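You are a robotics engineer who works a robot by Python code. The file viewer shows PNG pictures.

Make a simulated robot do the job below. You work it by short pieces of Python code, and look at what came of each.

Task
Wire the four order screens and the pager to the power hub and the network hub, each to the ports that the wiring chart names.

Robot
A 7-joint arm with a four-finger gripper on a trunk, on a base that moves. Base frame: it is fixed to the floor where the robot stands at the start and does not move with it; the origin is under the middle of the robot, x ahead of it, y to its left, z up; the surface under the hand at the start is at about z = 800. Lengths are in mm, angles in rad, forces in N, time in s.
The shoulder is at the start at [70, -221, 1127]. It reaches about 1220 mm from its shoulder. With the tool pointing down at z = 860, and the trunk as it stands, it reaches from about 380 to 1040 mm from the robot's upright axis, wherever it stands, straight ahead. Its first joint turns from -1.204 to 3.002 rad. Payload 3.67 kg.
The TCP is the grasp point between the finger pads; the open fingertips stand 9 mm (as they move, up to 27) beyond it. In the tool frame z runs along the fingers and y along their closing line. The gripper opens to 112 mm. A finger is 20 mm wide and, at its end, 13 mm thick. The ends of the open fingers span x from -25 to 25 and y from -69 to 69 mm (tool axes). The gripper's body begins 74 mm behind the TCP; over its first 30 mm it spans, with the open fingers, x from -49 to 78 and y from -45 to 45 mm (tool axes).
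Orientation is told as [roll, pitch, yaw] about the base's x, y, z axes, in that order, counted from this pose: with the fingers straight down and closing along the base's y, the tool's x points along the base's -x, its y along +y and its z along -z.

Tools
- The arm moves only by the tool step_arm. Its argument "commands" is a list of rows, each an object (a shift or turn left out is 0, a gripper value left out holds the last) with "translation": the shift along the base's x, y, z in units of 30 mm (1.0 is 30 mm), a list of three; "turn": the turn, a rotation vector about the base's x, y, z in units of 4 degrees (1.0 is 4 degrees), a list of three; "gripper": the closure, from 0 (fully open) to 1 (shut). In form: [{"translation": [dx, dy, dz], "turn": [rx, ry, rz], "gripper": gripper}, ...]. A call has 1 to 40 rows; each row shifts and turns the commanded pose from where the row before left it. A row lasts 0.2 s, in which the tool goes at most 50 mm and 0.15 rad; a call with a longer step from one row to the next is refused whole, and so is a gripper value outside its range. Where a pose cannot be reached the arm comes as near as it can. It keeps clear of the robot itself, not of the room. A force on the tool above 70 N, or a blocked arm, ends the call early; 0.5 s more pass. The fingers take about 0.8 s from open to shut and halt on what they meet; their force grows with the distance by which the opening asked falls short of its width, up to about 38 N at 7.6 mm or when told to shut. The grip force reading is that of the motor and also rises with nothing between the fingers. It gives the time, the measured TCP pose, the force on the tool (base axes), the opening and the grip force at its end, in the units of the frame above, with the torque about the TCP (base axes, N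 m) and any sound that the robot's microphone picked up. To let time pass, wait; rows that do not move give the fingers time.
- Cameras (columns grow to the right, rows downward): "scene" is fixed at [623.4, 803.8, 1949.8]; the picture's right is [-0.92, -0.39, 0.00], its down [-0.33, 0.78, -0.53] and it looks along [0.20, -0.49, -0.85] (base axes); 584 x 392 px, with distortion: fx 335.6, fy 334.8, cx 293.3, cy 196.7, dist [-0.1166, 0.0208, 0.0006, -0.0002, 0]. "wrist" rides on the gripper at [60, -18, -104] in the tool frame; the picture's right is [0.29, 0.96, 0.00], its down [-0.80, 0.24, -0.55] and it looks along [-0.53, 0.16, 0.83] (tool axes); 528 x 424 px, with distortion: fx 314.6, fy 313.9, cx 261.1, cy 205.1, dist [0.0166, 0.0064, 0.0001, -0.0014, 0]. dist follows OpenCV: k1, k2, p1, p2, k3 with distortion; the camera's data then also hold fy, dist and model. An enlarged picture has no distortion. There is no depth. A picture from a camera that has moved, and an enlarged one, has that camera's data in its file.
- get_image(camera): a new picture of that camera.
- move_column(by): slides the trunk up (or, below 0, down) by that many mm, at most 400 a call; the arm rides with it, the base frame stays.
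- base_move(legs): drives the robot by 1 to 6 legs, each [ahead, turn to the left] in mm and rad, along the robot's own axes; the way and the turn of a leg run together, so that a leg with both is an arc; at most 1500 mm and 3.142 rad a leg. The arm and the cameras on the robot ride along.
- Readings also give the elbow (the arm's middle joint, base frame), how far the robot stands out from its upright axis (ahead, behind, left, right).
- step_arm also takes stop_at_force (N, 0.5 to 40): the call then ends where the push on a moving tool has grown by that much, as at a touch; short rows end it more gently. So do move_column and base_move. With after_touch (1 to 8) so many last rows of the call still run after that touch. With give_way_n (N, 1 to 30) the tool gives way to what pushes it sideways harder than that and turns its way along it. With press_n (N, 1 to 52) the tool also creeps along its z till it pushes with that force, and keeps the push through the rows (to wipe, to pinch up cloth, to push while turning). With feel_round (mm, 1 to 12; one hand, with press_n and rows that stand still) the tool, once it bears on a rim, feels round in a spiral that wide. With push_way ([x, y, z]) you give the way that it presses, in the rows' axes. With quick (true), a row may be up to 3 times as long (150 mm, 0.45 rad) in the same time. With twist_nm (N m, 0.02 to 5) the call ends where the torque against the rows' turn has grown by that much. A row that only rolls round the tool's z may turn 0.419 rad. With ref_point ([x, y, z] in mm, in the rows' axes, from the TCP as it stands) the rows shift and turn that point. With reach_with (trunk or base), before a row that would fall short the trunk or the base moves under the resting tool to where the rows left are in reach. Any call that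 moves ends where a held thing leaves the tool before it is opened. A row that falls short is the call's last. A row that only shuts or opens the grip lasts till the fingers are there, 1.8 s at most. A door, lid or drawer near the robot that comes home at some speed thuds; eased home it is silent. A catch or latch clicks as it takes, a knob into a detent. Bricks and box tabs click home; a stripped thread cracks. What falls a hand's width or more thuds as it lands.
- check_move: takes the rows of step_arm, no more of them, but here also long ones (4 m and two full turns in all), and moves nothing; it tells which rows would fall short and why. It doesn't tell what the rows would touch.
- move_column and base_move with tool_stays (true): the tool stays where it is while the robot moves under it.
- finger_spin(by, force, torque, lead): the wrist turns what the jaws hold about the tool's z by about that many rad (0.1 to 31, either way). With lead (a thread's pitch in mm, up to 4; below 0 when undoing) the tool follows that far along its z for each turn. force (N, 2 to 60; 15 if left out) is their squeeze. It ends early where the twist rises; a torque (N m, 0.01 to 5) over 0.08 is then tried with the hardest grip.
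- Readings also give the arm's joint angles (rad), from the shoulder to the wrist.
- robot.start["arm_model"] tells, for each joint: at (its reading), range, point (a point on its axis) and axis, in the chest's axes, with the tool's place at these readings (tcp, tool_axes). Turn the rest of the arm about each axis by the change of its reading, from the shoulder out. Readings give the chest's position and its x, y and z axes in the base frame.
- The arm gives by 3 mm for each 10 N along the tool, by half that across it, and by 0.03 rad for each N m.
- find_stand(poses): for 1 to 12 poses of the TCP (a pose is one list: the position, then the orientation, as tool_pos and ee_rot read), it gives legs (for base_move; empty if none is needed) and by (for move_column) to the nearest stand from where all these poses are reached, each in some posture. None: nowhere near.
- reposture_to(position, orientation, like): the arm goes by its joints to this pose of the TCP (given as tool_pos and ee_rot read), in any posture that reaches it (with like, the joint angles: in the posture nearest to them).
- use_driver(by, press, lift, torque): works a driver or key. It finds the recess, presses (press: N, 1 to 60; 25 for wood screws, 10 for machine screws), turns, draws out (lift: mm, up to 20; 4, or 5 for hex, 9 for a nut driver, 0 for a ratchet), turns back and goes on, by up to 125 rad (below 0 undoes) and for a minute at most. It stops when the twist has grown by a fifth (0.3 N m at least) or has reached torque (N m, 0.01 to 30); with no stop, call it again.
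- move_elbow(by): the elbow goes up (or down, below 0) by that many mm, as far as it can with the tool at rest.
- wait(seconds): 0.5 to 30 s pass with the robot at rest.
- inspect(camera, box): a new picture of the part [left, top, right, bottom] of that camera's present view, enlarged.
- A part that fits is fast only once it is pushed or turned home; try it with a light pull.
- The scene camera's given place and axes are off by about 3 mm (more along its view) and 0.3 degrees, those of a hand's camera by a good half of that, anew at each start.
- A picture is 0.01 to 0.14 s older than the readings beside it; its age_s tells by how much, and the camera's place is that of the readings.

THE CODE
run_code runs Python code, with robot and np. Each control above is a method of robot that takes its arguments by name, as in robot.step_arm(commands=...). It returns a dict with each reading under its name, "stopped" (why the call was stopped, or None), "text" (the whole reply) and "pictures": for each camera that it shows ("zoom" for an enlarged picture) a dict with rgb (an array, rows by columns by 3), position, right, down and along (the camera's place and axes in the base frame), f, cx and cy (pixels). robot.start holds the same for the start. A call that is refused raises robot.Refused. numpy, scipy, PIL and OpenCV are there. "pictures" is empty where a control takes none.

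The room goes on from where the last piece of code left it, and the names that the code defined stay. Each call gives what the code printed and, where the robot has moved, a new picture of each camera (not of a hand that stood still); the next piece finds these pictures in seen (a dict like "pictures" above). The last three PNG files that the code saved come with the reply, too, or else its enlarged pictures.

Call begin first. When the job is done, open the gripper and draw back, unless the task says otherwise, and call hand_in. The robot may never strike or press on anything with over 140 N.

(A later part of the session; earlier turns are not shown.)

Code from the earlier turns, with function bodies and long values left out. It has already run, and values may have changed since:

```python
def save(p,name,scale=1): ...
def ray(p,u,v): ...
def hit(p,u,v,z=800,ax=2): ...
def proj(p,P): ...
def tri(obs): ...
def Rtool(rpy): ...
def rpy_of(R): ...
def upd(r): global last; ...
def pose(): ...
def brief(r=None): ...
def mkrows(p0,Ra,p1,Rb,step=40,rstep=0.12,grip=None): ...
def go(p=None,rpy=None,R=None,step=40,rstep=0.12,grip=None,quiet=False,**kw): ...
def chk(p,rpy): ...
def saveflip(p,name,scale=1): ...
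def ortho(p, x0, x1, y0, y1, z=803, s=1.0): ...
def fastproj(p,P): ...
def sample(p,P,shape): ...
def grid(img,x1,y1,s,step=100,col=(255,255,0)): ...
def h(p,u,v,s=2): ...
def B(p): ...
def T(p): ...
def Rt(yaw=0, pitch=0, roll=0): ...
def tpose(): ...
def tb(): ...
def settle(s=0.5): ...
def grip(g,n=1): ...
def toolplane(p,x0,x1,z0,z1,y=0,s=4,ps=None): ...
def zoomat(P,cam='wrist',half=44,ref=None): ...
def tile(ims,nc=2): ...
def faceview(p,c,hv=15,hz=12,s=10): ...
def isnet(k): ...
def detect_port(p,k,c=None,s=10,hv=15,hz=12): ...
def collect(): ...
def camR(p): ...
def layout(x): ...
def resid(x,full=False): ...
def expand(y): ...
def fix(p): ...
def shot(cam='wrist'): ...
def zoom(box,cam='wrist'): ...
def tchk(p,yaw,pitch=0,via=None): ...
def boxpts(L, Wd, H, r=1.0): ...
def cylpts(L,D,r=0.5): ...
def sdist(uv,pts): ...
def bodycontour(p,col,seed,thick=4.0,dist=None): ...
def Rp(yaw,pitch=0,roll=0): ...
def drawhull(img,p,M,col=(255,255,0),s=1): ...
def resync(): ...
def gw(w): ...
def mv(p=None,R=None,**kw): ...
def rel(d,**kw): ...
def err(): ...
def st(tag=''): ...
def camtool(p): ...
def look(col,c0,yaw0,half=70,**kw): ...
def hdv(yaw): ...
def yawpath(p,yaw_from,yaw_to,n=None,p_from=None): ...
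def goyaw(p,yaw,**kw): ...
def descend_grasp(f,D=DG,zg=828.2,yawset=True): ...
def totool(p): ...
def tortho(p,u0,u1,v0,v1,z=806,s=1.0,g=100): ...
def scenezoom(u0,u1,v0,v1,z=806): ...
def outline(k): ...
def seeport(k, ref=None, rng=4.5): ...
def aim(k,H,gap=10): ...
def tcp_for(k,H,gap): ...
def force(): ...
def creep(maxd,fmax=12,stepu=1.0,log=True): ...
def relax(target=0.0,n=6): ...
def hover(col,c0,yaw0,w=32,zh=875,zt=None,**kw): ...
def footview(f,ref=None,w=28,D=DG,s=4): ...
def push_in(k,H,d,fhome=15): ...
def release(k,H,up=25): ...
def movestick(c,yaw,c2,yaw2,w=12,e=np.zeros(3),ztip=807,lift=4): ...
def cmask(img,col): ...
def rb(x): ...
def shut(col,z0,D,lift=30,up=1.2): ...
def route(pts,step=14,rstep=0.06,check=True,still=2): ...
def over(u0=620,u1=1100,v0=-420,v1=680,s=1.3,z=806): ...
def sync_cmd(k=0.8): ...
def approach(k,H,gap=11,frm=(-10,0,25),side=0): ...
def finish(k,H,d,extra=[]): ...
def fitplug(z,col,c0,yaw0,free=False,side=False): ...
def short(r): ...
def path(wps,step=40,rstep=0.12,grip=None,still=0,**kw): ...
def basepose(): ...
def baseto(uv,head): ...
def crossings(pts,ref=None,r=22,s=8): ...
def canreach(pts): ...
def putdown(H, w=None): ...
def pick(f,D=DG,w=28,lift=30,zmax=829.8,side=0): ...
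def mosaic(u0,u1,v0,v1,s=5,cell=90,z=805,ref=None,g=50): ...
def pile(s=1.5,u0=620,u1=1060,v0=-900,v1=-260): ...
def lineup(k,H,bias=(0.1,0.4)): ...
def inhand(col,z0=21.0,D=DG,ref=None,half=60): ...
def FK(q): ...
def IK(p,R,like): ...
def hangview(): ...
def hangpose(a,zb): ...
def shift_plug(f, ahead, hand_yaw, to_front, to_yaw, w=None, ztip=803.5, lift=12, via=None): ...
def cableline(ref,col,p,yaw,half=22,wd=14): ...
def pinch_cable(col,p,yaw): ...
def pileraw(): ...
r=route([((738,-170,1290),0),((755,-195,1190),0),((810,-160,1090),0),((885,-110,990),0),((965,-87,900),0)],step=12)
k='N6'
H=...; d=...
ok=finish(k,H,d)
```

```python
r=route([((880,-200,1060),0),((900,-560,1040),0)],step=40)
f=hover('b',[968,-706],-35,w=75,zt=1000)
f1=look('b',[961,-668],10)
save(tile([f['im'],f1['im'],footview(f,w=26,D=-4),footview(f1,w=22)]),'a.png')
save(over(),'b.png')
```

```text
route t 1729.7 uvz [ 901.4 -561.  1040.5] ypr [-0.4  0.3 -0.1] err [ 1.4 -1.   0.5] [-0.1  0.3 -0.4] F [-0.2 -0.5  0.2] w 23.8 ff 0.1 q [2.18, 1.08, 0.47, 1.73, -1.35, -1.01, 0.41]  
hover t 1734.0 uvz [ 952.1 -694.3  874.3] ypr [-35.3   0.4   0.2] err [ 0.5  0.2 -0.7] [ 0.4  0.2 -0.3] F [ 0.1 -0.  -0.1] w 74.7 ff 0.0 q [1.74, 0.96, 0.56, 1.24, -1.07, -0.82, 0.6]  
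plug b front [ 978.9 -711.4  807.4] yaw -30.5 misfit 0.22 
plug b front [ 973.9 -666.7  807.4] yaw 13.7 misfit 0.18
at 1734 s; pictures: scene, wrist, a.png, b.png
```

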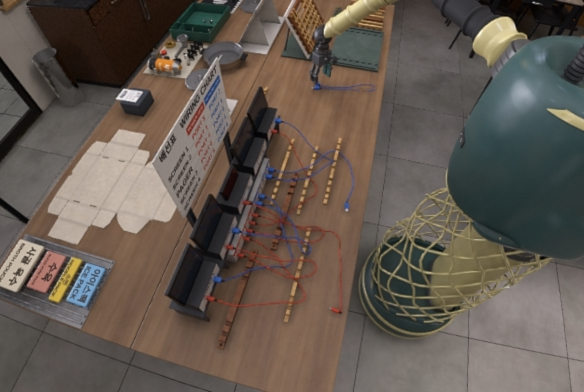

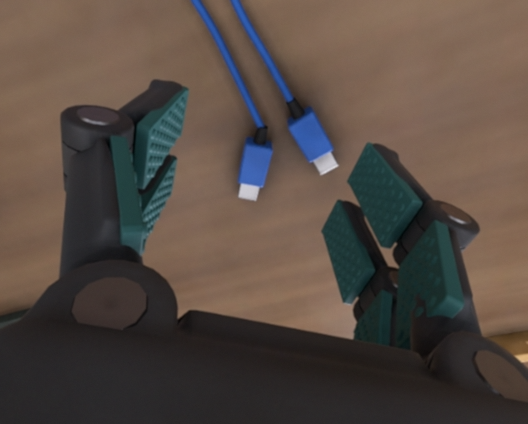

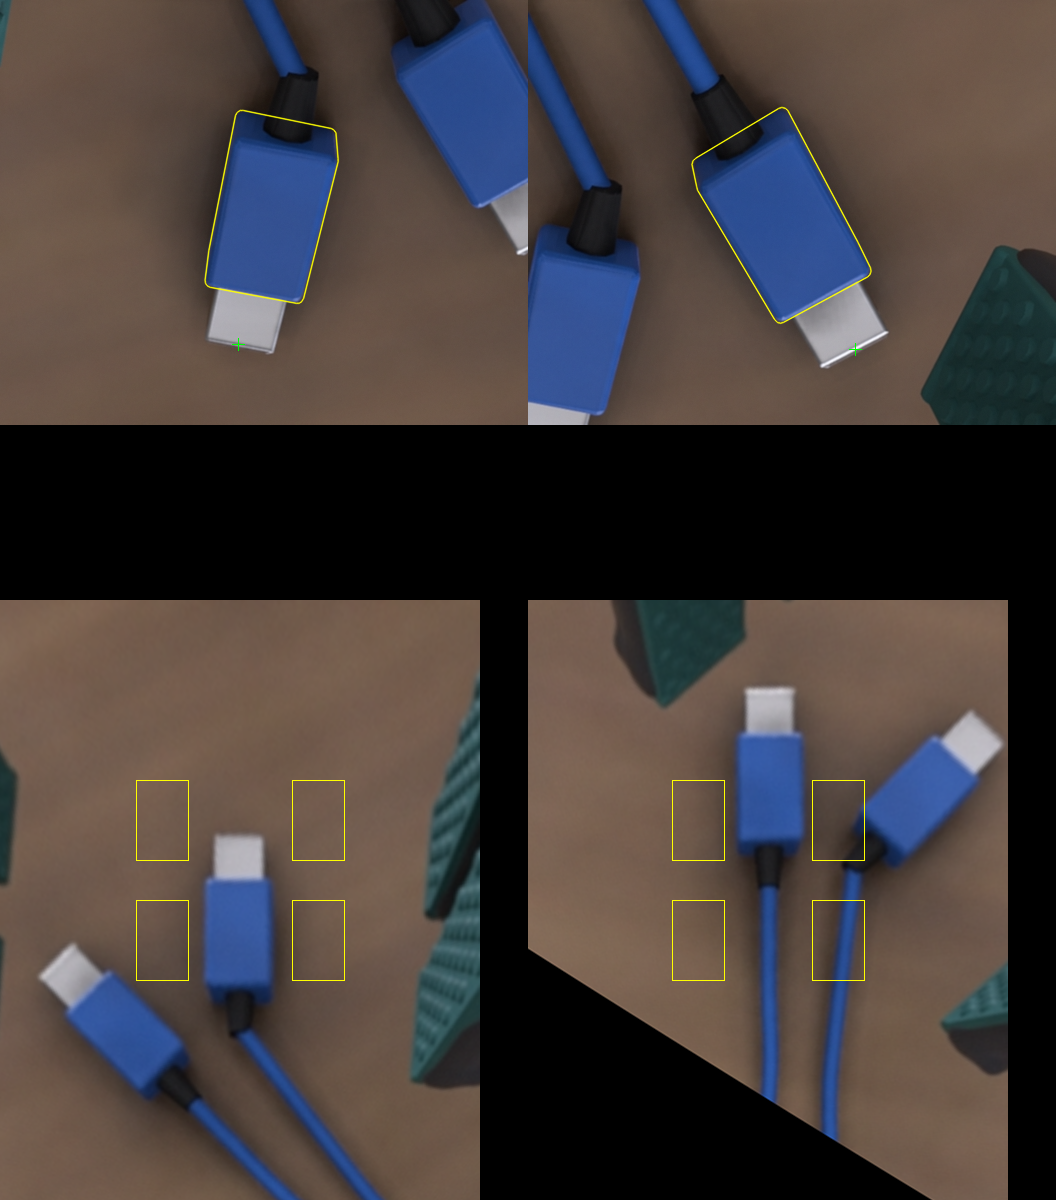

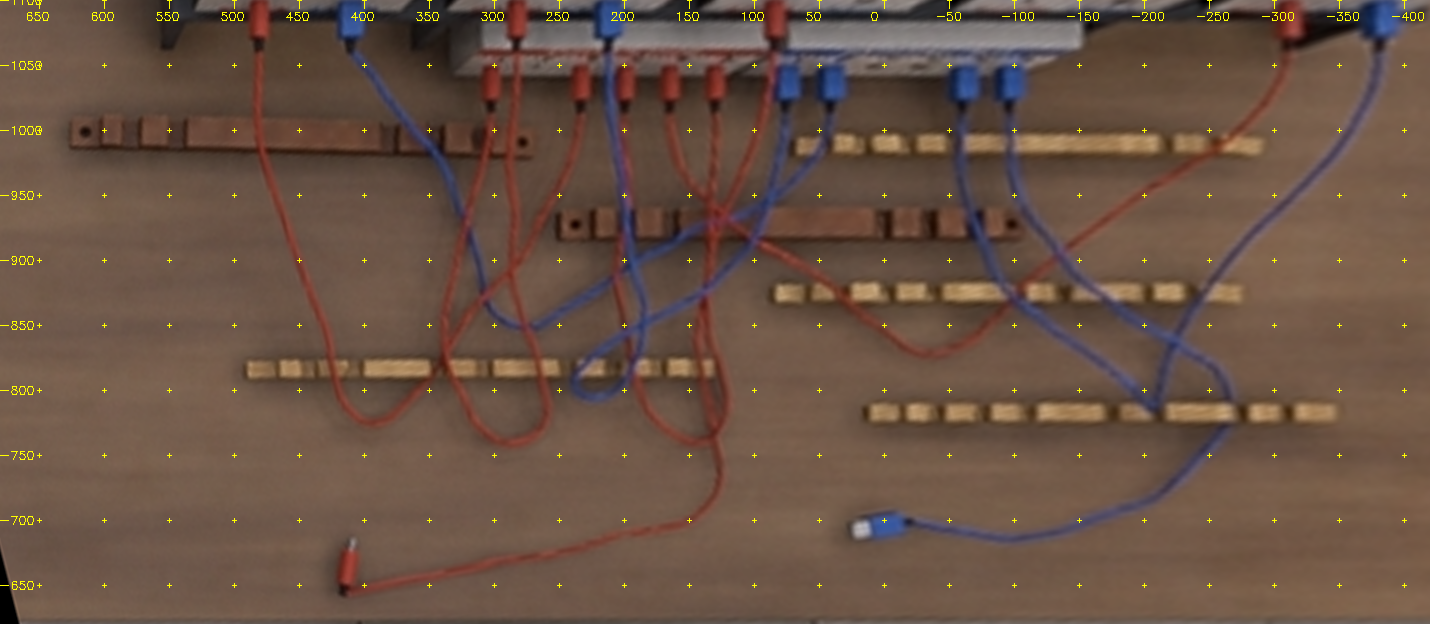

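```python
ok=shift_plug(f,3,f['yaw'],(972,-760),-25,w=25)
print(ok)
f=hover('b',(f1['front']-13*f1['hd'])[:2],f1['yaw'],w=75,zt=900)
save(tile([f['im'],footview(f)]),'a.png')
```

```text
down t 1738.4 uvz [ 980.9 -711.9  829.4] ypr [-30.6  -0.1   0.2] err [-0.5  1.  -1.1] [ 0.1 -0.2 -0.2] F [ 0.1 -0.   1. ] w 24.8 ff 0.0 q [1.57, 0.9, 0.66, 1.04, -0.98, -0.82, 0.4]  
pinch t 1739.6 uvz [ 981.2 -712.5  829.6] ypr [-30.6   0.    0.3] err [-0.3  0.5 -0.9] [ 0.2 -0.1 -0.2] F [-0.1  0.1 -0.4] w 16.4 ff 23.9 q [1.57, 0.9, 0.66, 1.03, -0.98, -0.82, 0.4]  
route t 1742.6 uvz [ 973.8 -761.6  841.2] ypr [-25.2   0.    0.1] err [-0.9 -0.3 -1.3] [ 0.1 -0.  -0.2] F [-0.3 -0.3 -0.2] w 16.4 ff 24.2 q [1.58, 0.93, 0.67, 0.97, -0.94, -0.87, 0.21]  
True
hover t 1750.9 uvz [ 943.8 -674.8  874.8] ypr [13.8  0.2 -0.1] err [ 2.1 -0.3 -0.2] [-0.2  0.2  0.1] F [ 0.3 -0.1 -0.3] w 74.9 ff 0.1 q [1.77, 0.98, 0.56, 1.31, -1.15, -0.8, -0.18]  
plug b front [ 973.5 -666.2  807.4] yaw 13.8 misfit 0.16
at 1751 s; pictures: scene, wrist, a.png
```

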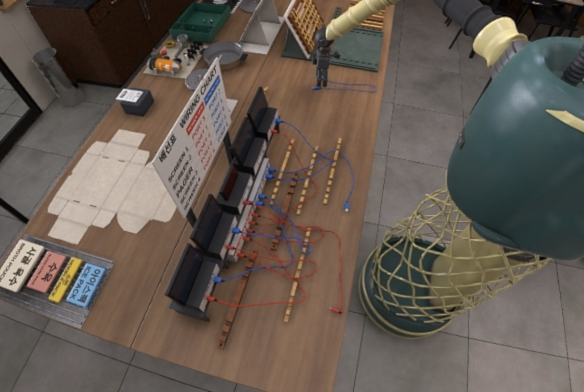

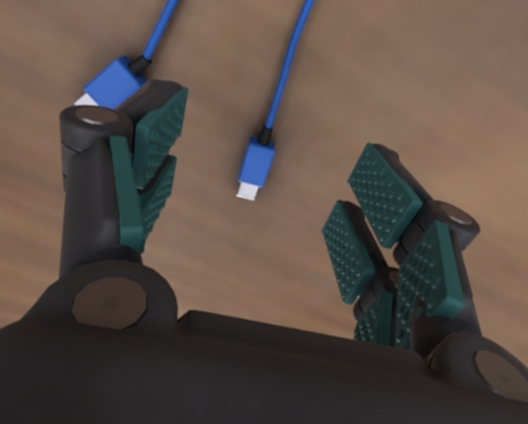

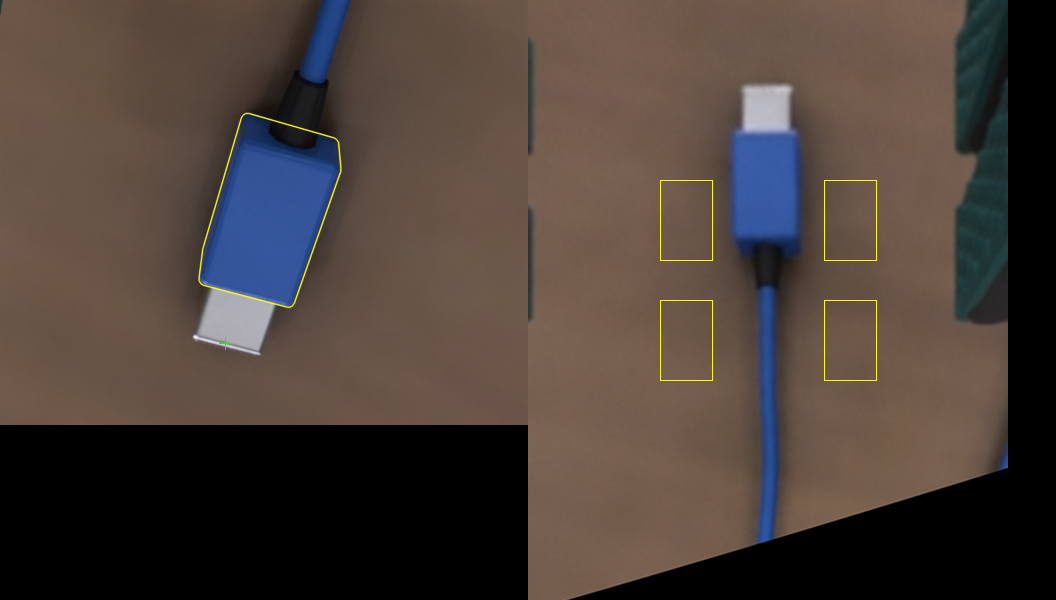

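```python
H=pick(f,D=33,w=28,lift=25)
if H:
    r=route([((880,-690,960),5),((800,-720,1100),0),((820,-730,1250),0),((880,-735,1400),0),((885,-720,1500),0)],step=11)
    if r is not None:
        r=route([((800,-560,1510),0),((750,-420,1500),0),((745,-410,1478),0)],step=11)
        settle(2.0)
        z=zoomat(B([705,-410,850]),'scene',45)
        save(tile([H['im'],z['rgb']]),'a.png')
```

```text
plug b front [ 973.7 -666.8  807.4] yaw 13.9 misfit 0.16 
fine [-0.2 -0.3  0. ]
touch at 827.2 827.7 True F [-0.6  0.1 -0.4]
shut t 1758.3 uvz [ 941.  -674.3  829. ] ypr [13.9  0.1  0.2] err [-0.3  0.2  0.1] [ 0.1  0.  -0. ] F [ 0.1 -0.3 -0.2] w 16.3 ff 37.8 q [1.67, 0.94, 0.56, 1.25, -1.1, -0.75, -0.22]  
in hand [-34.   -0.7  21.1  -0.4   0.    0. ] tip [-47.   -0.8  21.1] cost 1.5 85
route t 1775.1 uvz [ 885.6 -722.3 1497.3] ypr [-0.2 -0.4 -0.2] err [ 0.6 -2.3 -2.7] [-0.2 -0.4 -0.2] F [ 0.  -0.  -0.2] w 16.0 ff 37.2 q [2.69, 1.1, 0.63, 1.33, -1.19, -1.78, 0.02]  
route t 1782.5 uvz [ 745.7 -407.9 1476.2] ypr [-0.1 -0.2  0.2] err [ 0.7  2.1 -1.8] [ 0.2 -0.2 -0.1] F [ 0.3  0.1 -0.3] w 16.0 ff 38.0 q [2.78, 1.18, 0.83, 2.07, -1.03, -1.75, 0.75]
at 1785 s; pictures: scene, wrist, a.png
```

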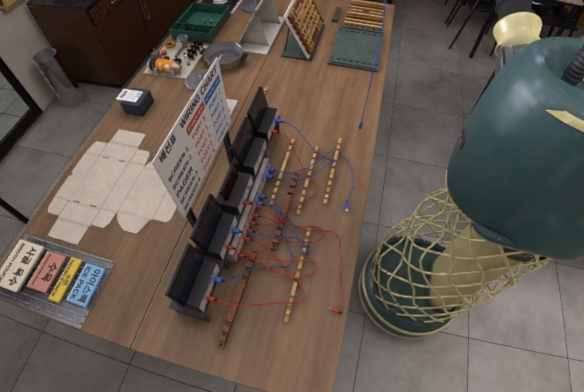

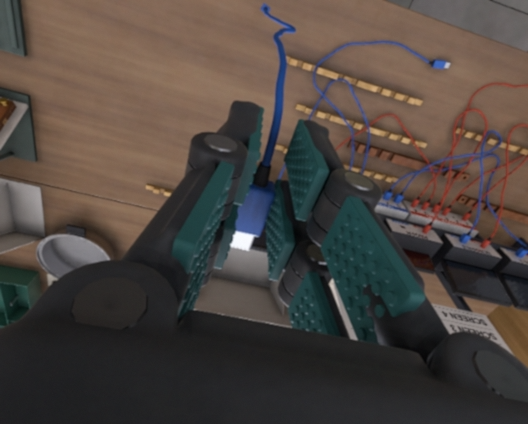

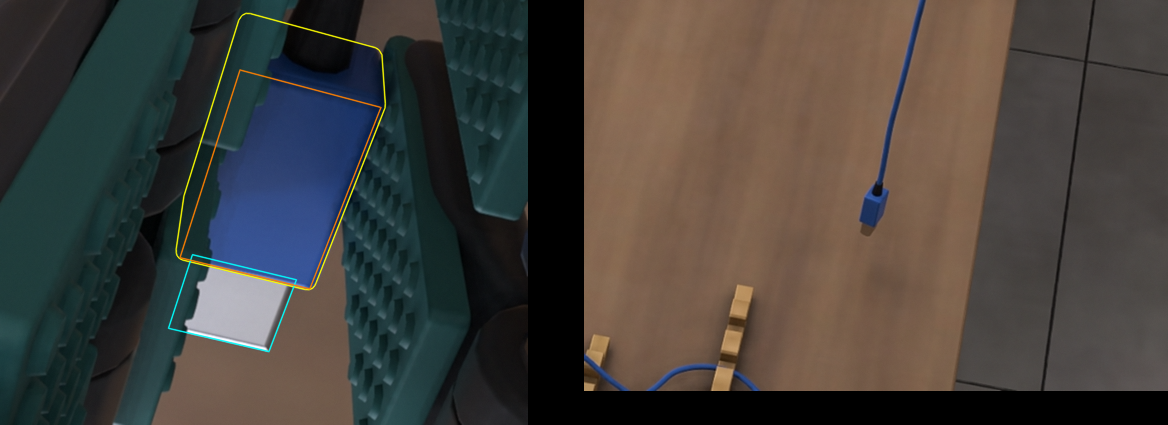

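```python
r=route([((748,-411,1455),0),((805,-422,1444),0),((855,-428,1420),0),((875,-420,1380),0)],step=6)
settle(0.6)
z=zoomat(B([720,-410,810]),'scene',45)
```

```text
route t 1791.7 uvz [ 874.8 -417.4 1377.3] ypr [-0.1 -0.2  0.2] err [-0.2  2.6 -2.7] [ 0.2 -0.2 -0.1] F [-0.1 -0.1 -0.3] w 16.0 ff 37.9 q [2.53, 1.04, 0.78, 1.9, -1.14, -1.52, 0.63]
at 1792 s; pictures: scene, wrist, 1990_zoom.png
```

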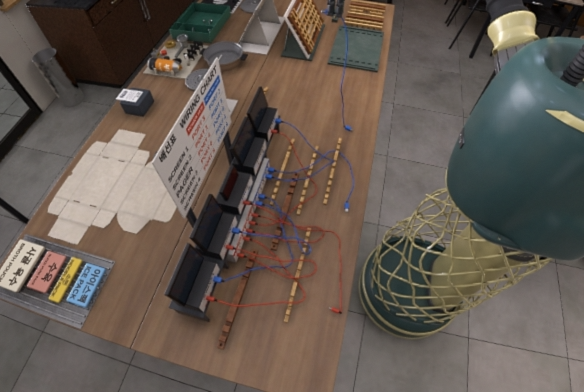

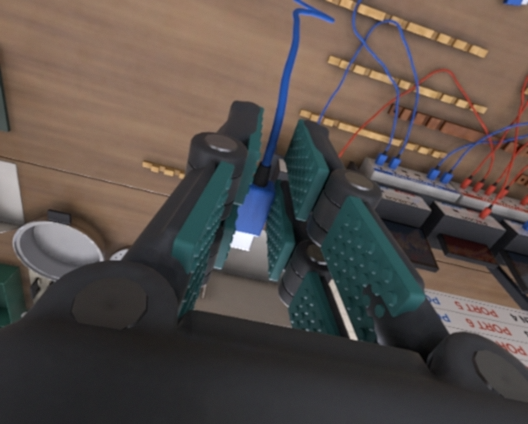

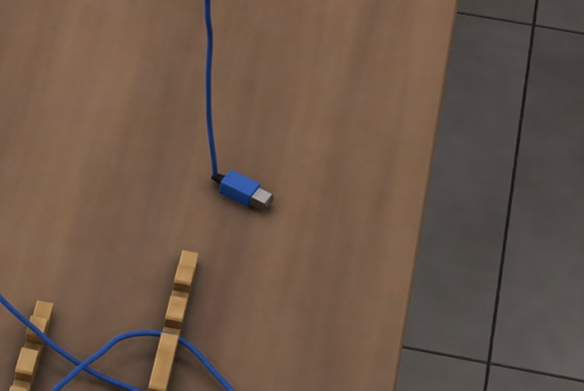

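```python
r=route([((868,-340,1305),0),((862,-205,1195),0),((868,-80,1085),0),((900,-5,985),0),((965,15,900),0)],step=12)
k='N3'
if r is not None and approach(k,H,frm=(-6,0,25)):
    d,H,ims=lineup(k,H)
    save(tile(ims),'a.png',1.0); print(d)
```

```text
route t 1806.1 uvz [964.2  16.9 898.6] ypr [-0.1 -0.2  0.2] err [-0.8  1.9 -1.4] [ 0.2 -0.2 -0.1] F [ 0.  -0.2 -0.3] w 16.0 ff 37.8 q [1.69, 0.19, 0.83, 1.56, -1.41, -0.85, 1.24]  
before N3 t 1809.2 uvz [989.6  15.8 849. ] ypr [ 0.3 -0.1 -0.1] err [-0.2 -0.  -0.5] [-0.1 -0.1  0.3] F [ 0.2 -0.2 -0.1] w 16.0 ff 37.8 q [1.63, 0.15, 0.81, 1.44, -1.38, -0.84, 1.16]  
in hand [-34.3  -0.5  21.1   0.3   0.   -0.1] tip [-47.3  -0.4  21.1] cost 2.7 86
N3 seen off [ 0.   0.4 -0.7] q 0.63 port-tip [10.51  0.31  1.5 ] tool [989.9  15.4 847.9] [989.6  15.8 849. ]
N3 seen off [ 0.   1.2 -1. ] q 0.6 port-tip [ 7.91  0.11 -0.21] tool [992.5  16.4 849.5] [992.3  15.8 850.5]
[ 7.91  0.11 -0.21]
at 1810 s; pictures: scene, wrist, a.png
```

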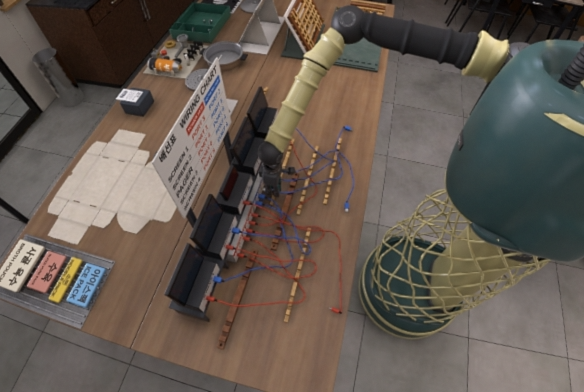

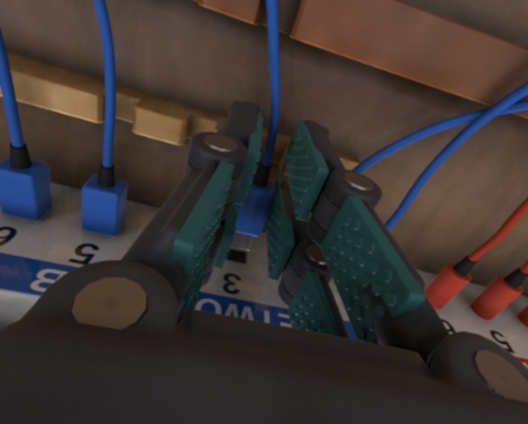

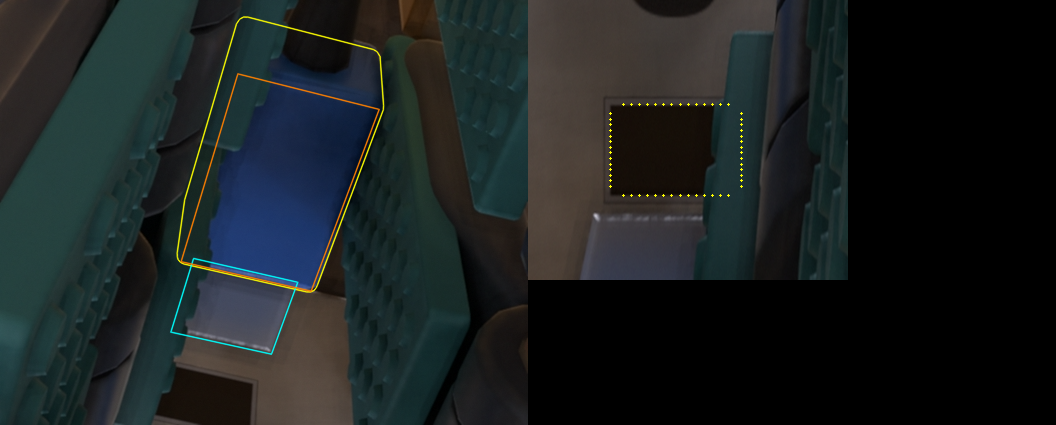

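```python
ok=finish(k,H,d)
print(ok)
if ok:
    rel([-40,0,70]); st()
    route([((880,-150,1050),0),((830,-400,1050),60)],step=35,rstep=0.12)
    save(over(v0=-560,v1=480),'b.png')
```

```text
-1.6:(-0.4 0.2 -0.1) -0.5:(0.2 0.0 -0.0) 0.5:(-0.1 0.4 0.2) 1.5:(-0.1 0.1 -0.1) 2.5:(0.1 -0.2 -0.5) 3.1:(-1.4 0.1 -1.1) 3.7:(-2.7 -0.6 -1.8) 4.6:(-3.0 -0.9 -0.1) 5.8:(-2.4 -1.0 0.4) 6.5:(-3.3 -1.5 2.6) 7.3:(-4.1 -0.7 0.5) 7.9:(-5.5 -1.1 1.2) 8.7:(-5.8 -0.0 -0.6) 9.1:(-8.1 0.4 0.7) 9.8:(-9.0 0.2 -0.7) 10.6:(-9.7 1.5 -0.5) 12.2:(-7.8 -0.0 -0.9) 13.1:(-7.9 -0.8 1.3) snap 14.0:(-8.3 -0.4 1.3) 14.7:(-9.4 -1.1 0.1) 15.1:(-11.5 -1.1 -0.2) 15.1:(-14.6 -0.2 -0.2)
N3 home side shift [-0.6  0.5]
light pull [2.1 1.9 0.3] drew 1.1 
off t 1845.5 uvz [987.3  15.  899.7] ypr [0.2 0.  0.1] err [ 0.5 -1.7 -0.8] [0.1 0.  0.2] F [-0.6 -0.1  0.5] w 24.0 ff 0.0 q [1.74, 0.17, 0.81, 1.53, -1.31, -0.87, 1.16]  
True
 t 1846.7 uvz [947.2  16.2 969.4] ypr [ 0.2  0.  -0.1] err [ 0.3 -0.5 -1.1] [-0.1 -0.   0.2] F [ 0.4  0.5 -0.4] w 24.0 ff 0.0 q [1.86, 0.2, 0.82, 1.69, -1.3, -0.87, 1.24]  
route t 1850.2 uvz [ 832.4 -400.5 1051.1] ypr [60.1 -0.1 -0.2] err [ 2.4 -0.5  1.1] [ 0.  -0.2  0.1] F [ 0.  -0.5  0. ] w 24.0 ff 0.0 q [2.24, 1.02, 0.49, 2.08, -1.49, -0.99, -0.23]
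at 1850 s; pictures: scene, wrist, a.png, b.png
```

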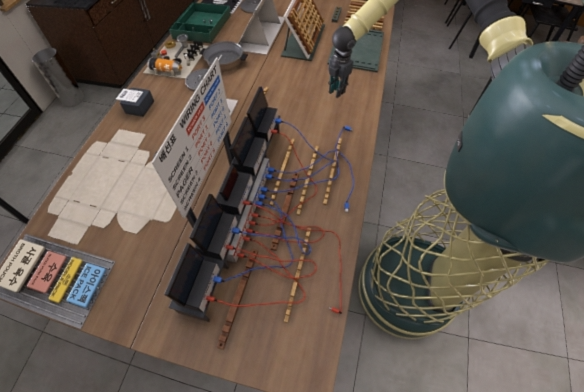

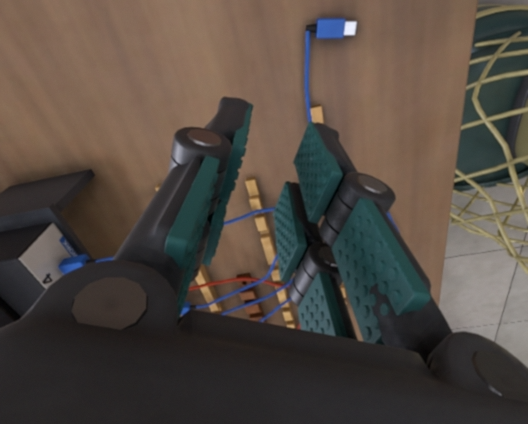

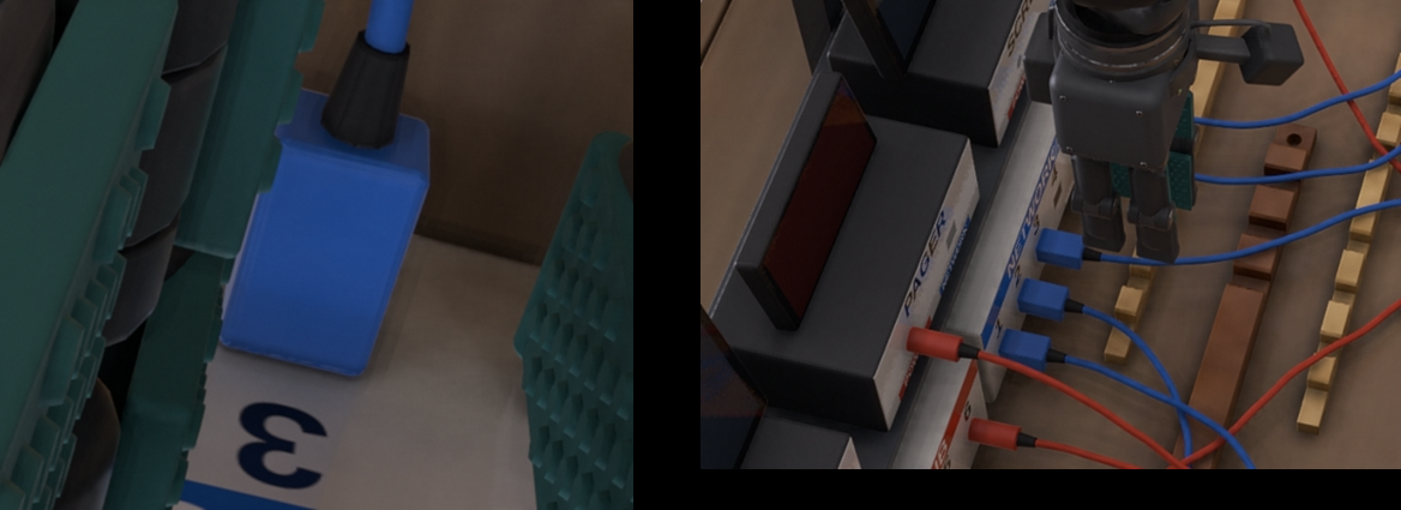

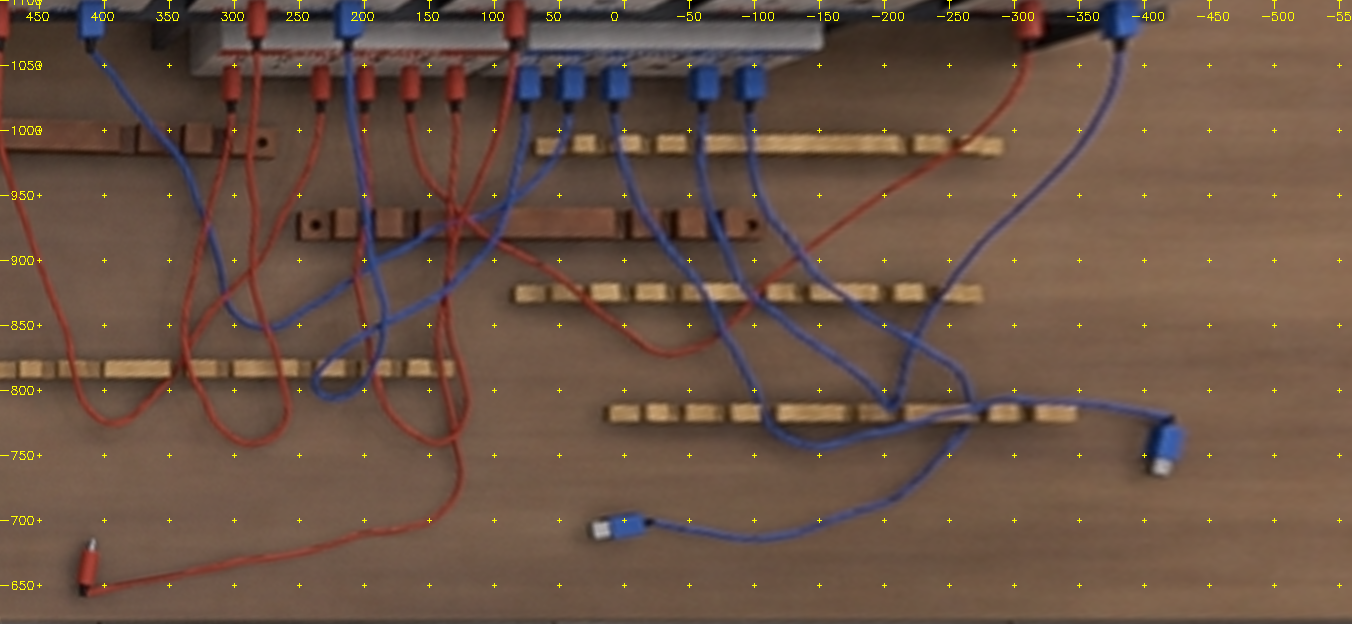

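```python
r=robot.move_elbow(by=-50); upd(r); st()
f=hover('b',[757,-422],168,w=75,zt=980)
save(tile([f['im'],footview(f,D=36)]),'a.png')
```

```text
t 1851.2 uvz [ 832.  -400.8 1051. ] ypr [60.1  0.  -0.2] err [ 2.  -0.8  1. ] [-0.1 -0.1  0.1] F [0.1 0.2 0.2] w 24.0 ff 0.0 q [2.1, 1.11, 0.69, 2.08, -1.56, -1.12, -0.22]  
hover t 1857.0 uvz [ 778.  -426.2  872.6] ypr [168.2  -0.1  -0.3] err [ 1.4 -0.  -2.4] [ 0.3 -0.   0.2] F [ 0.1  0.2 -0.5] w 74.8 ff 0.1 q [1.83, 1.05, 0.55, 2.0, -1.82, -0.8, -1.98]  
plug b front [ 749.3 -421.2  807.4] yaw 167.7 misfit 0.22
at 1857 s; pictures: scene, wrist, a.png
```

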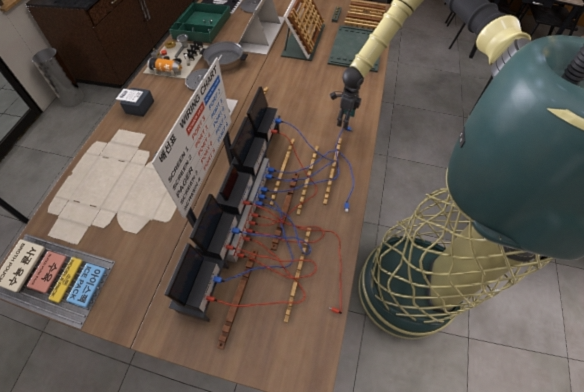

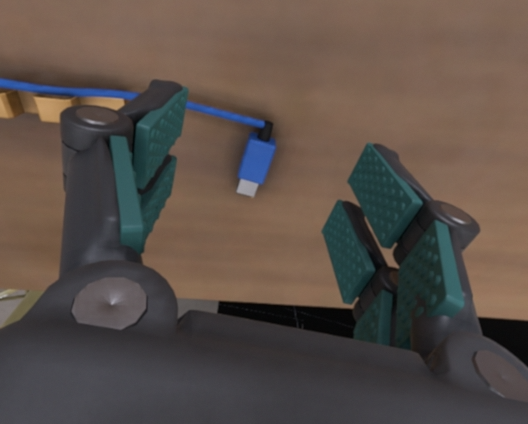

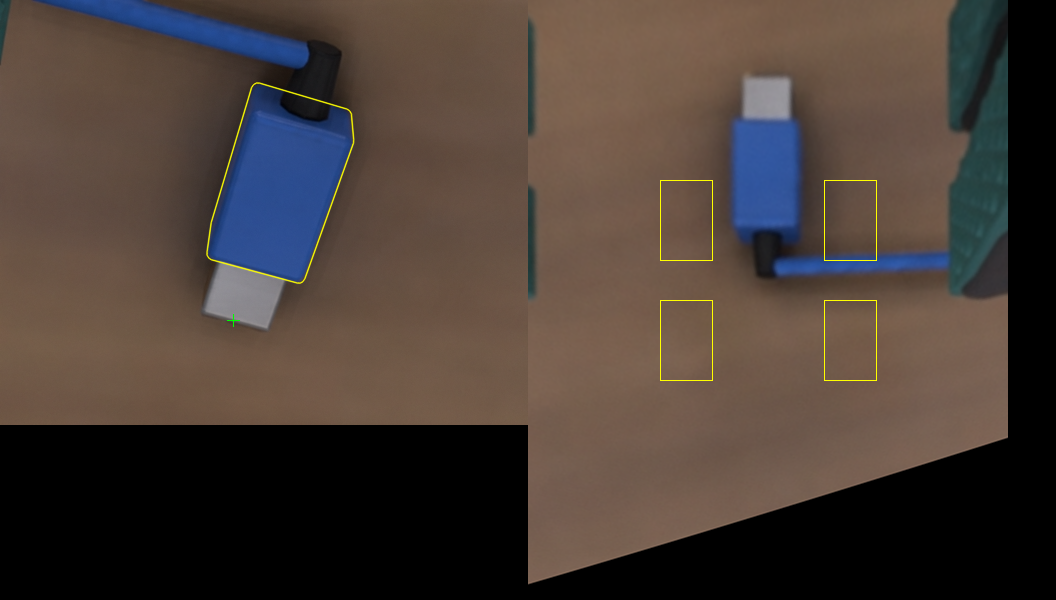

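```python
H=pick(f,D=35.3,w=28,lift=30)
if H: save(H['im'],'a.png')
st()
```

```text
plug b front [ 749.6 -422.   807.4] yaw 167.5 misfit 0.18 
fine [-0.5  0.1  0. ]
touch at 827.3 827.3 True F [-0.1 -1.1  1.1]
shut t 1865.1 uvz [ 783.3 -428.   830.4] ypr [168.1   0.1  -0.1] err [ 0.9 -0.5  1.9] [-0.2 -0.1 -0. ] F [0.4 0.2 0.1] w 16.4 ff 38.0 q [1.75, 1.0, 0.55, 1.94, -1.85, -0.74, -1.95]  
in hand [-34.8  -0.7  21.1  -0.2   0.   -0.1] tip [-47.8  -0.7  21.1] cost 13.8 121
 t 1866.4 uvz [ 781.4 -428.7  859.5] ypr [168.1   0.1  -0.1] err [-1.  -1.3  1. ] [-0.2 -0.1 -0. ] F [-0.3 -0.6  0.1] w 16.4 ff 37.9 q [1.82, 1.03, 0.53, 1.98, -1.82, -0.77, -1.98]
at 1866 s; pictures: scene, wrist, a.png
```

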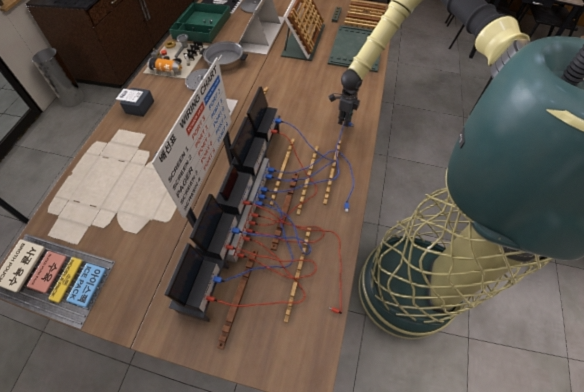

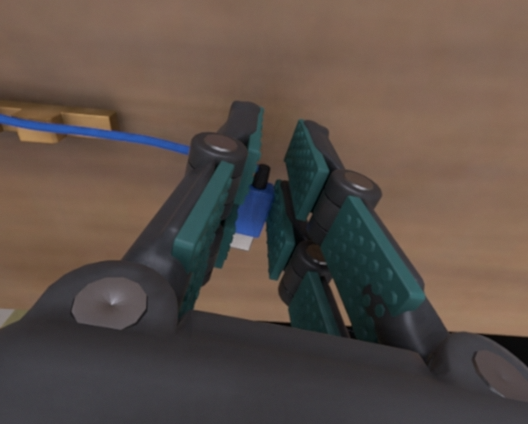

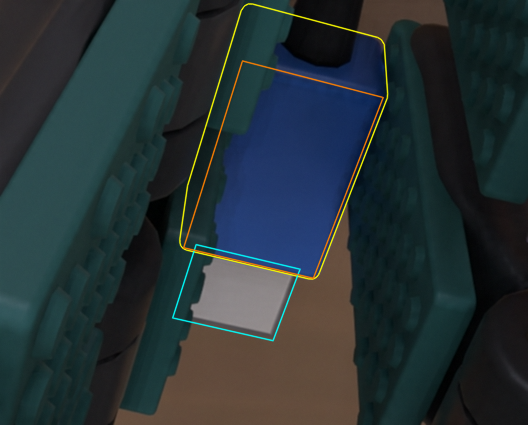

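```python
r=route([((785,-370,930),168),((780,-280,1020),168),((778,-215,1085),160)],step=12)
r=route([((795,-190,1095),80),((810,-165,1100),0)],step=10,rstep=0.1)
st()
```

```text
route t 1872.5 uvz [ 778.9 -215.3 1084.7] ypr [160.    0.    0.3] err [ 0.9 -0.3 -0.3] [-0.3  0.1  0. ] F [-0.   0.3  0.1] w 16.4 ff 37.7 q [2.07, 0.81, 0.78, 2.26, -1.56, -1.04, -1.51]  
route t 1878.5 uvz [ 810.7 -166.7 1100.9] ypr [0.  0.2 0.5] err [ 0.7 -1.7  0.9] [0.5 0.2 0. ] F [ 0.1 -0.1 -0. ] w 16.3 ff 37.7 q [2.09, 0.67, 0.79, 2.19, -1.45, -0.99, 1.28]  
 t 1878.5 uvz [ 810.7 -166.7 1100.9] ypr [0.  0.2 0.5] err [ 0.7 -1.7  0.9] [0.5 0.2 0. ] F [ 0.1 -0.1 -0. ] w 16.3 ff 37.7 q [2.09, 0.67, 0.79, 2.19, -1.45, -0.99, 1.28]
at 1879 s; pictures: scene, wrist
```

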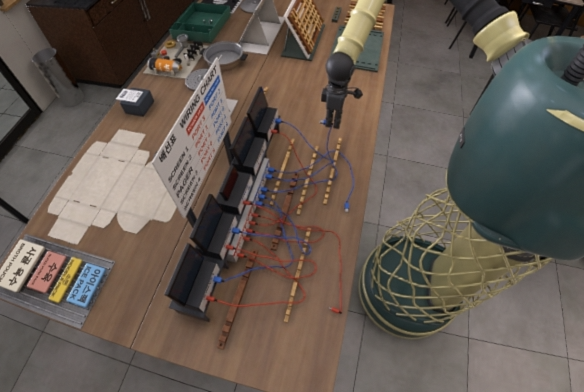

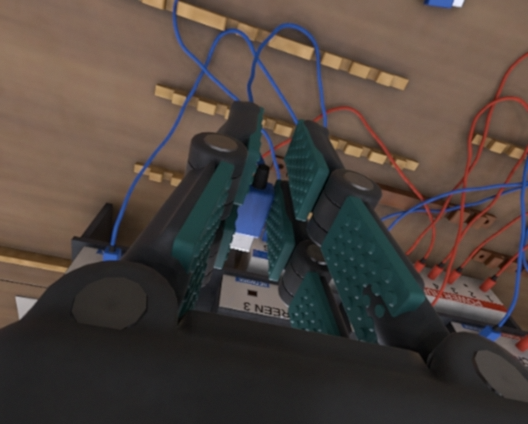

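```python
r=route([((885,-125,1060),0),((975,-102,985),0)],step=12)
z1=zoomat(B([930,-102,900]),'scene',55)
k='S3n'
if r is not None and approach(k,H):
    d,H,ims=lineup(k,H)
    z2=zoomat(B([980,-102,890]),'scene',45)
    save(tile(ims+[z1['rgb'],z2['rgb']]),'a.png',1.0); print(d)
```

```text
route t 1882.7 uvz [ 974.9 -103.7  986.4] ypr [0.2 0.2 0.5] err [-0.1 -1.7  1.4] [0.5 0.2 0.2] F [ 0.7  0.  -0.4] w 16.3 ff 38.1 q [1.81, 0.43, 0.85, 1.7, -1.38, -0.94, 1.09]  
before S3n t 1885.8 uvz [1009.8 -101.1  943.4] ypr [-0.4 -0.3  0. ] err [0.9 0.1 1. ] [-0.  -0.3 -0.4] F [ 0.3  0.  -0.4] w 15.9 ff 37.9 q [1.73, 0.38, 0.86, 1.57, -1.39, -0.92, 1.04]  
in hand [-35.   -0.4  21.    0.5  -0.    0. ] tip [-48.   -0.3  21. ] cost 3.5 94
S3n seen off [0.  0.2 1.9] q 0.63 port-tip [ 9.23  0.38 -0.22] tool [1010.6 -101.5  943.7] [1009.8 -101.1  943.4]
S3n seen off [ 0.  -0.8  1.6] q 0.62 port-tip [ 8.44  0.4  -0.17] tool [1011.5 -102.5  943.6] [1010.6 -101.1  941.8]
[ 8.44  0.4  -0.17]
at 1887 s; pictures: scene, wrist, a.png
```

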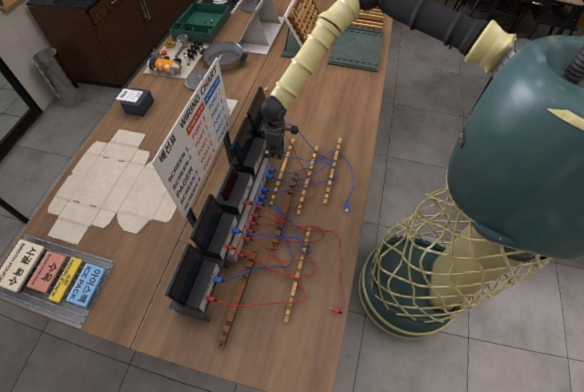

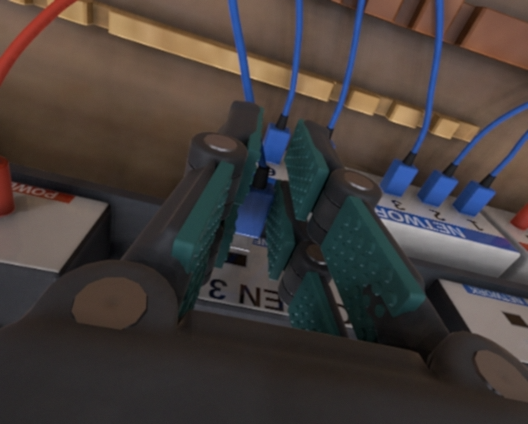

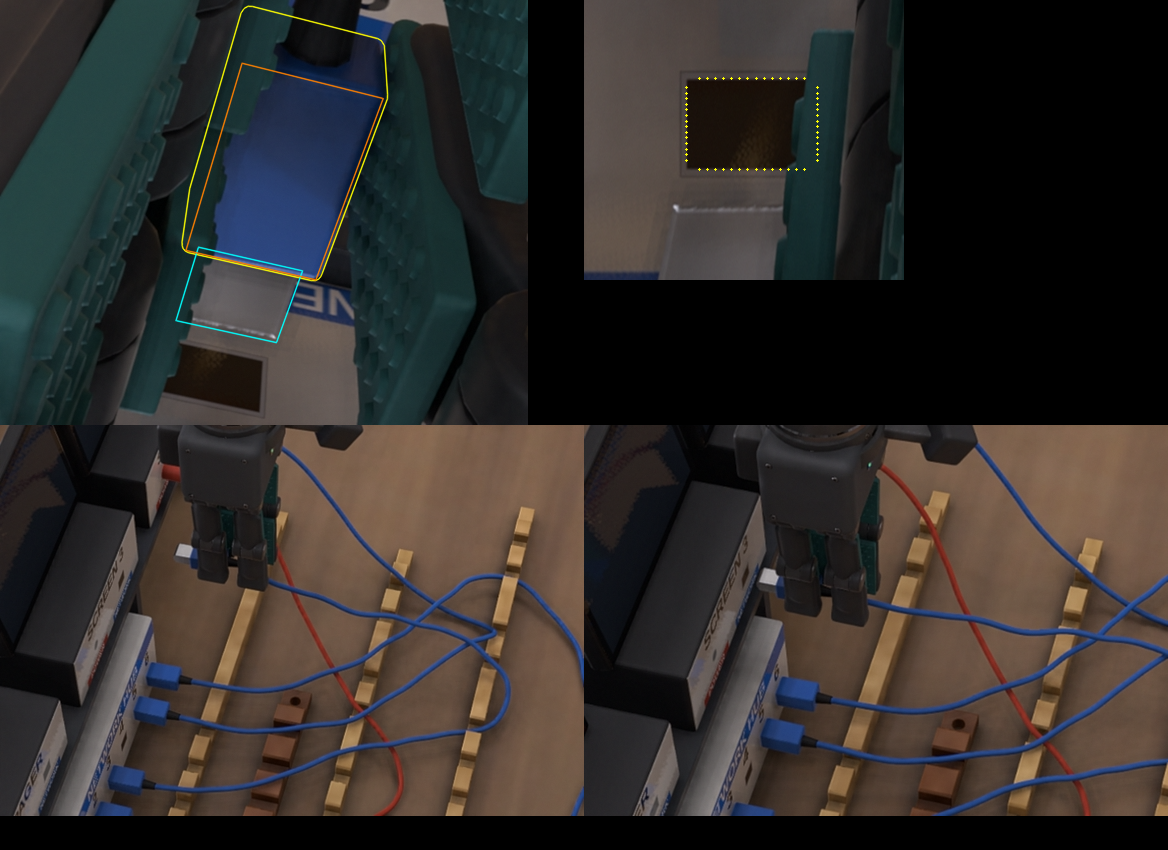

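```python
ok=finish(k,H,d)
print(ok)
if ok:
    rel([-40,0,70]); st()
    route([((850,-60,1080),20),((760,-20,1040),70)],step=30,rstep=0.12)
    save(over(v0=-560,v1=480),'b.png')
```

```text
-1.5:(-0.1 -0.1 -0.1) -0.6:(-0.3 -0.0 -0.1) 0.5:(0.1 0.0 -0.2) 1.4:(-0.2 0.4 -0.3) 2.1:(-1.2 0.8 -1.9) 2.9:(-2.0 0.8 0.0) 3.7:(-2.7 0.8 0.3) 4.8:(-2.5 1.8 1.1) 5.6:(-2.9 1.2 0.7) 6.7:(-2.7 1.0 -1.2) 7.3:(-4.1 -1.2 1.3) 7.6:(-6.3 -0.8 1.3) 8.3:(-7.4 -1.2 -0.2) 8.9:(-8.6 0.5 -0.7) 9.9:(-8.7 0.7 1.3) 10.4:(-10.2 0.2 -0.6) 12.0:(-8.4 -0.7 1.4) 13.1:(-8.0 0.2 -0.4) snap 13.4:(-10.5 -0.2 -0.0) 13.9:(-12.0 -0.8 0.9) 14.9:(-12.1 -0.3 1.2) 15.1:(-14.8 0.9 -0.5)
S3n home side shift [0.3 1.2]
light pull [ 2.9  0.1 -1.5] drew 1.6 
off t 1922.1 uvz [1006.5 -100.4  994.5] ypr [-0.2 -0.1  0. ] err [ 1.6 -0.4  2.1] [-0.  -0.1 -0.2] F [ 0.3 -0.1  0. ] w 24.0 ff 0.0 q [1.81, 0.4, 0.87, 1.62, -1.34, -0.97, 1.04]  
True
 t 1923.1 uvz [ 967.3 -101.7 1063.6] ypr [-0.2 -0.2  0. ] err [ 2.4 -1.7  1.2] [-0.  -0.2 -0.2] F [ 0.8  1.  -0.5] w 24.0 ff 0.0 q [1.92, 0.46, 0.88, 1.76, -1.34, -1.01, 1.1]  
route t 1926.4 uvz [ 760.8  -20.5 1040.2] ypr [70.1 -0.2 -0.3] err [ 0.8 -0.5  0.2] [ 0.1 -0.3  0.1] F [-0.2 -0.1 -0.1] w 24.0 ff 0.1 q [1.92, 0.38, 0.9, 2.18, -1.6, -0.95, 0.44]
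at 1926 s; pictures: scene, wrist, a.png, b.png
```

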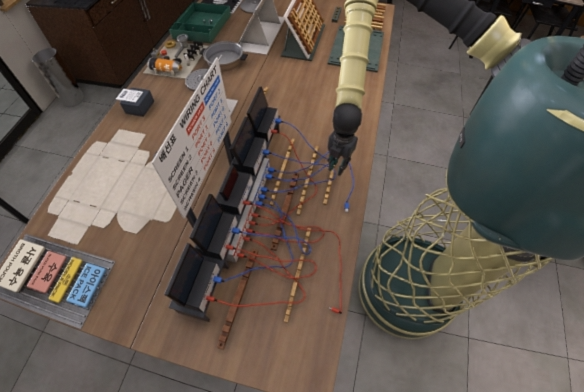

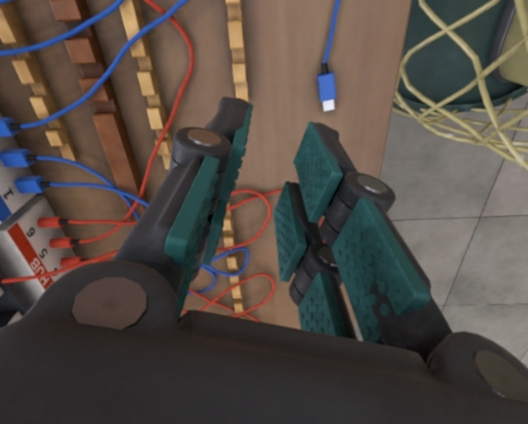

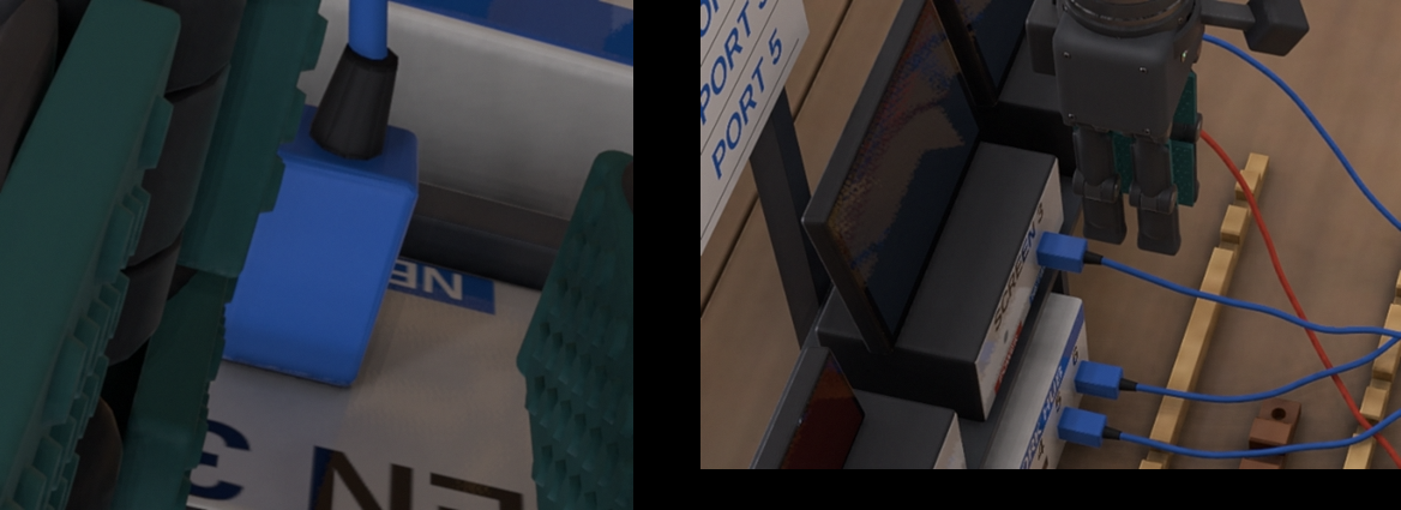

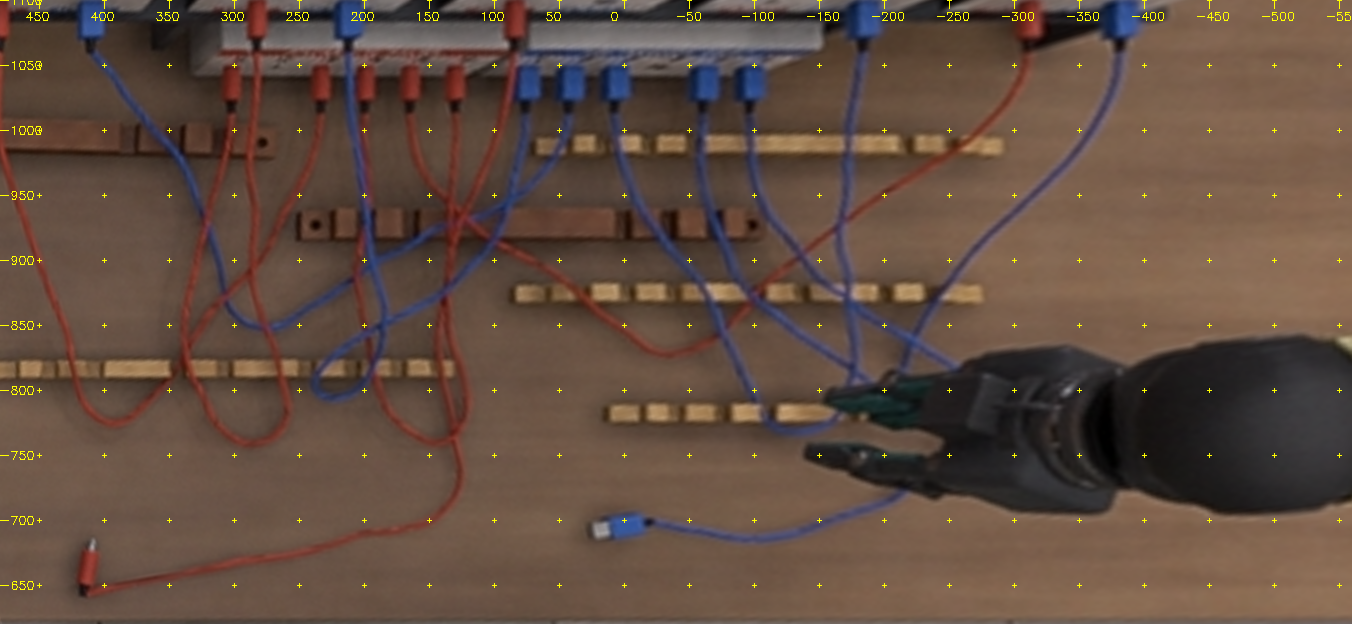

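```python
f=hover('b',[697,3],98,w=75,zt=960)
save(tile([f['im'],footview(f)]),'a.png')
```

```text
hover t 1929.5 uvz [700.6 -18.  876.2] ypr [97.6 -0.2 -0.1] err [ 0.8 -1.2  1.2] [ 0.2 -0.  -0.4] F [ 0.1 -0.2 -0.3] w 74.8 ff 0.1 q [1.69, 0.26, 0.74, 2.14, -1.96, -0.85, 0.25]  
plug b front [694.1   7.  807.4] yaw 99.7 misfit 0.31
at 1930 s; pictures: scene, wrist, a.png
```

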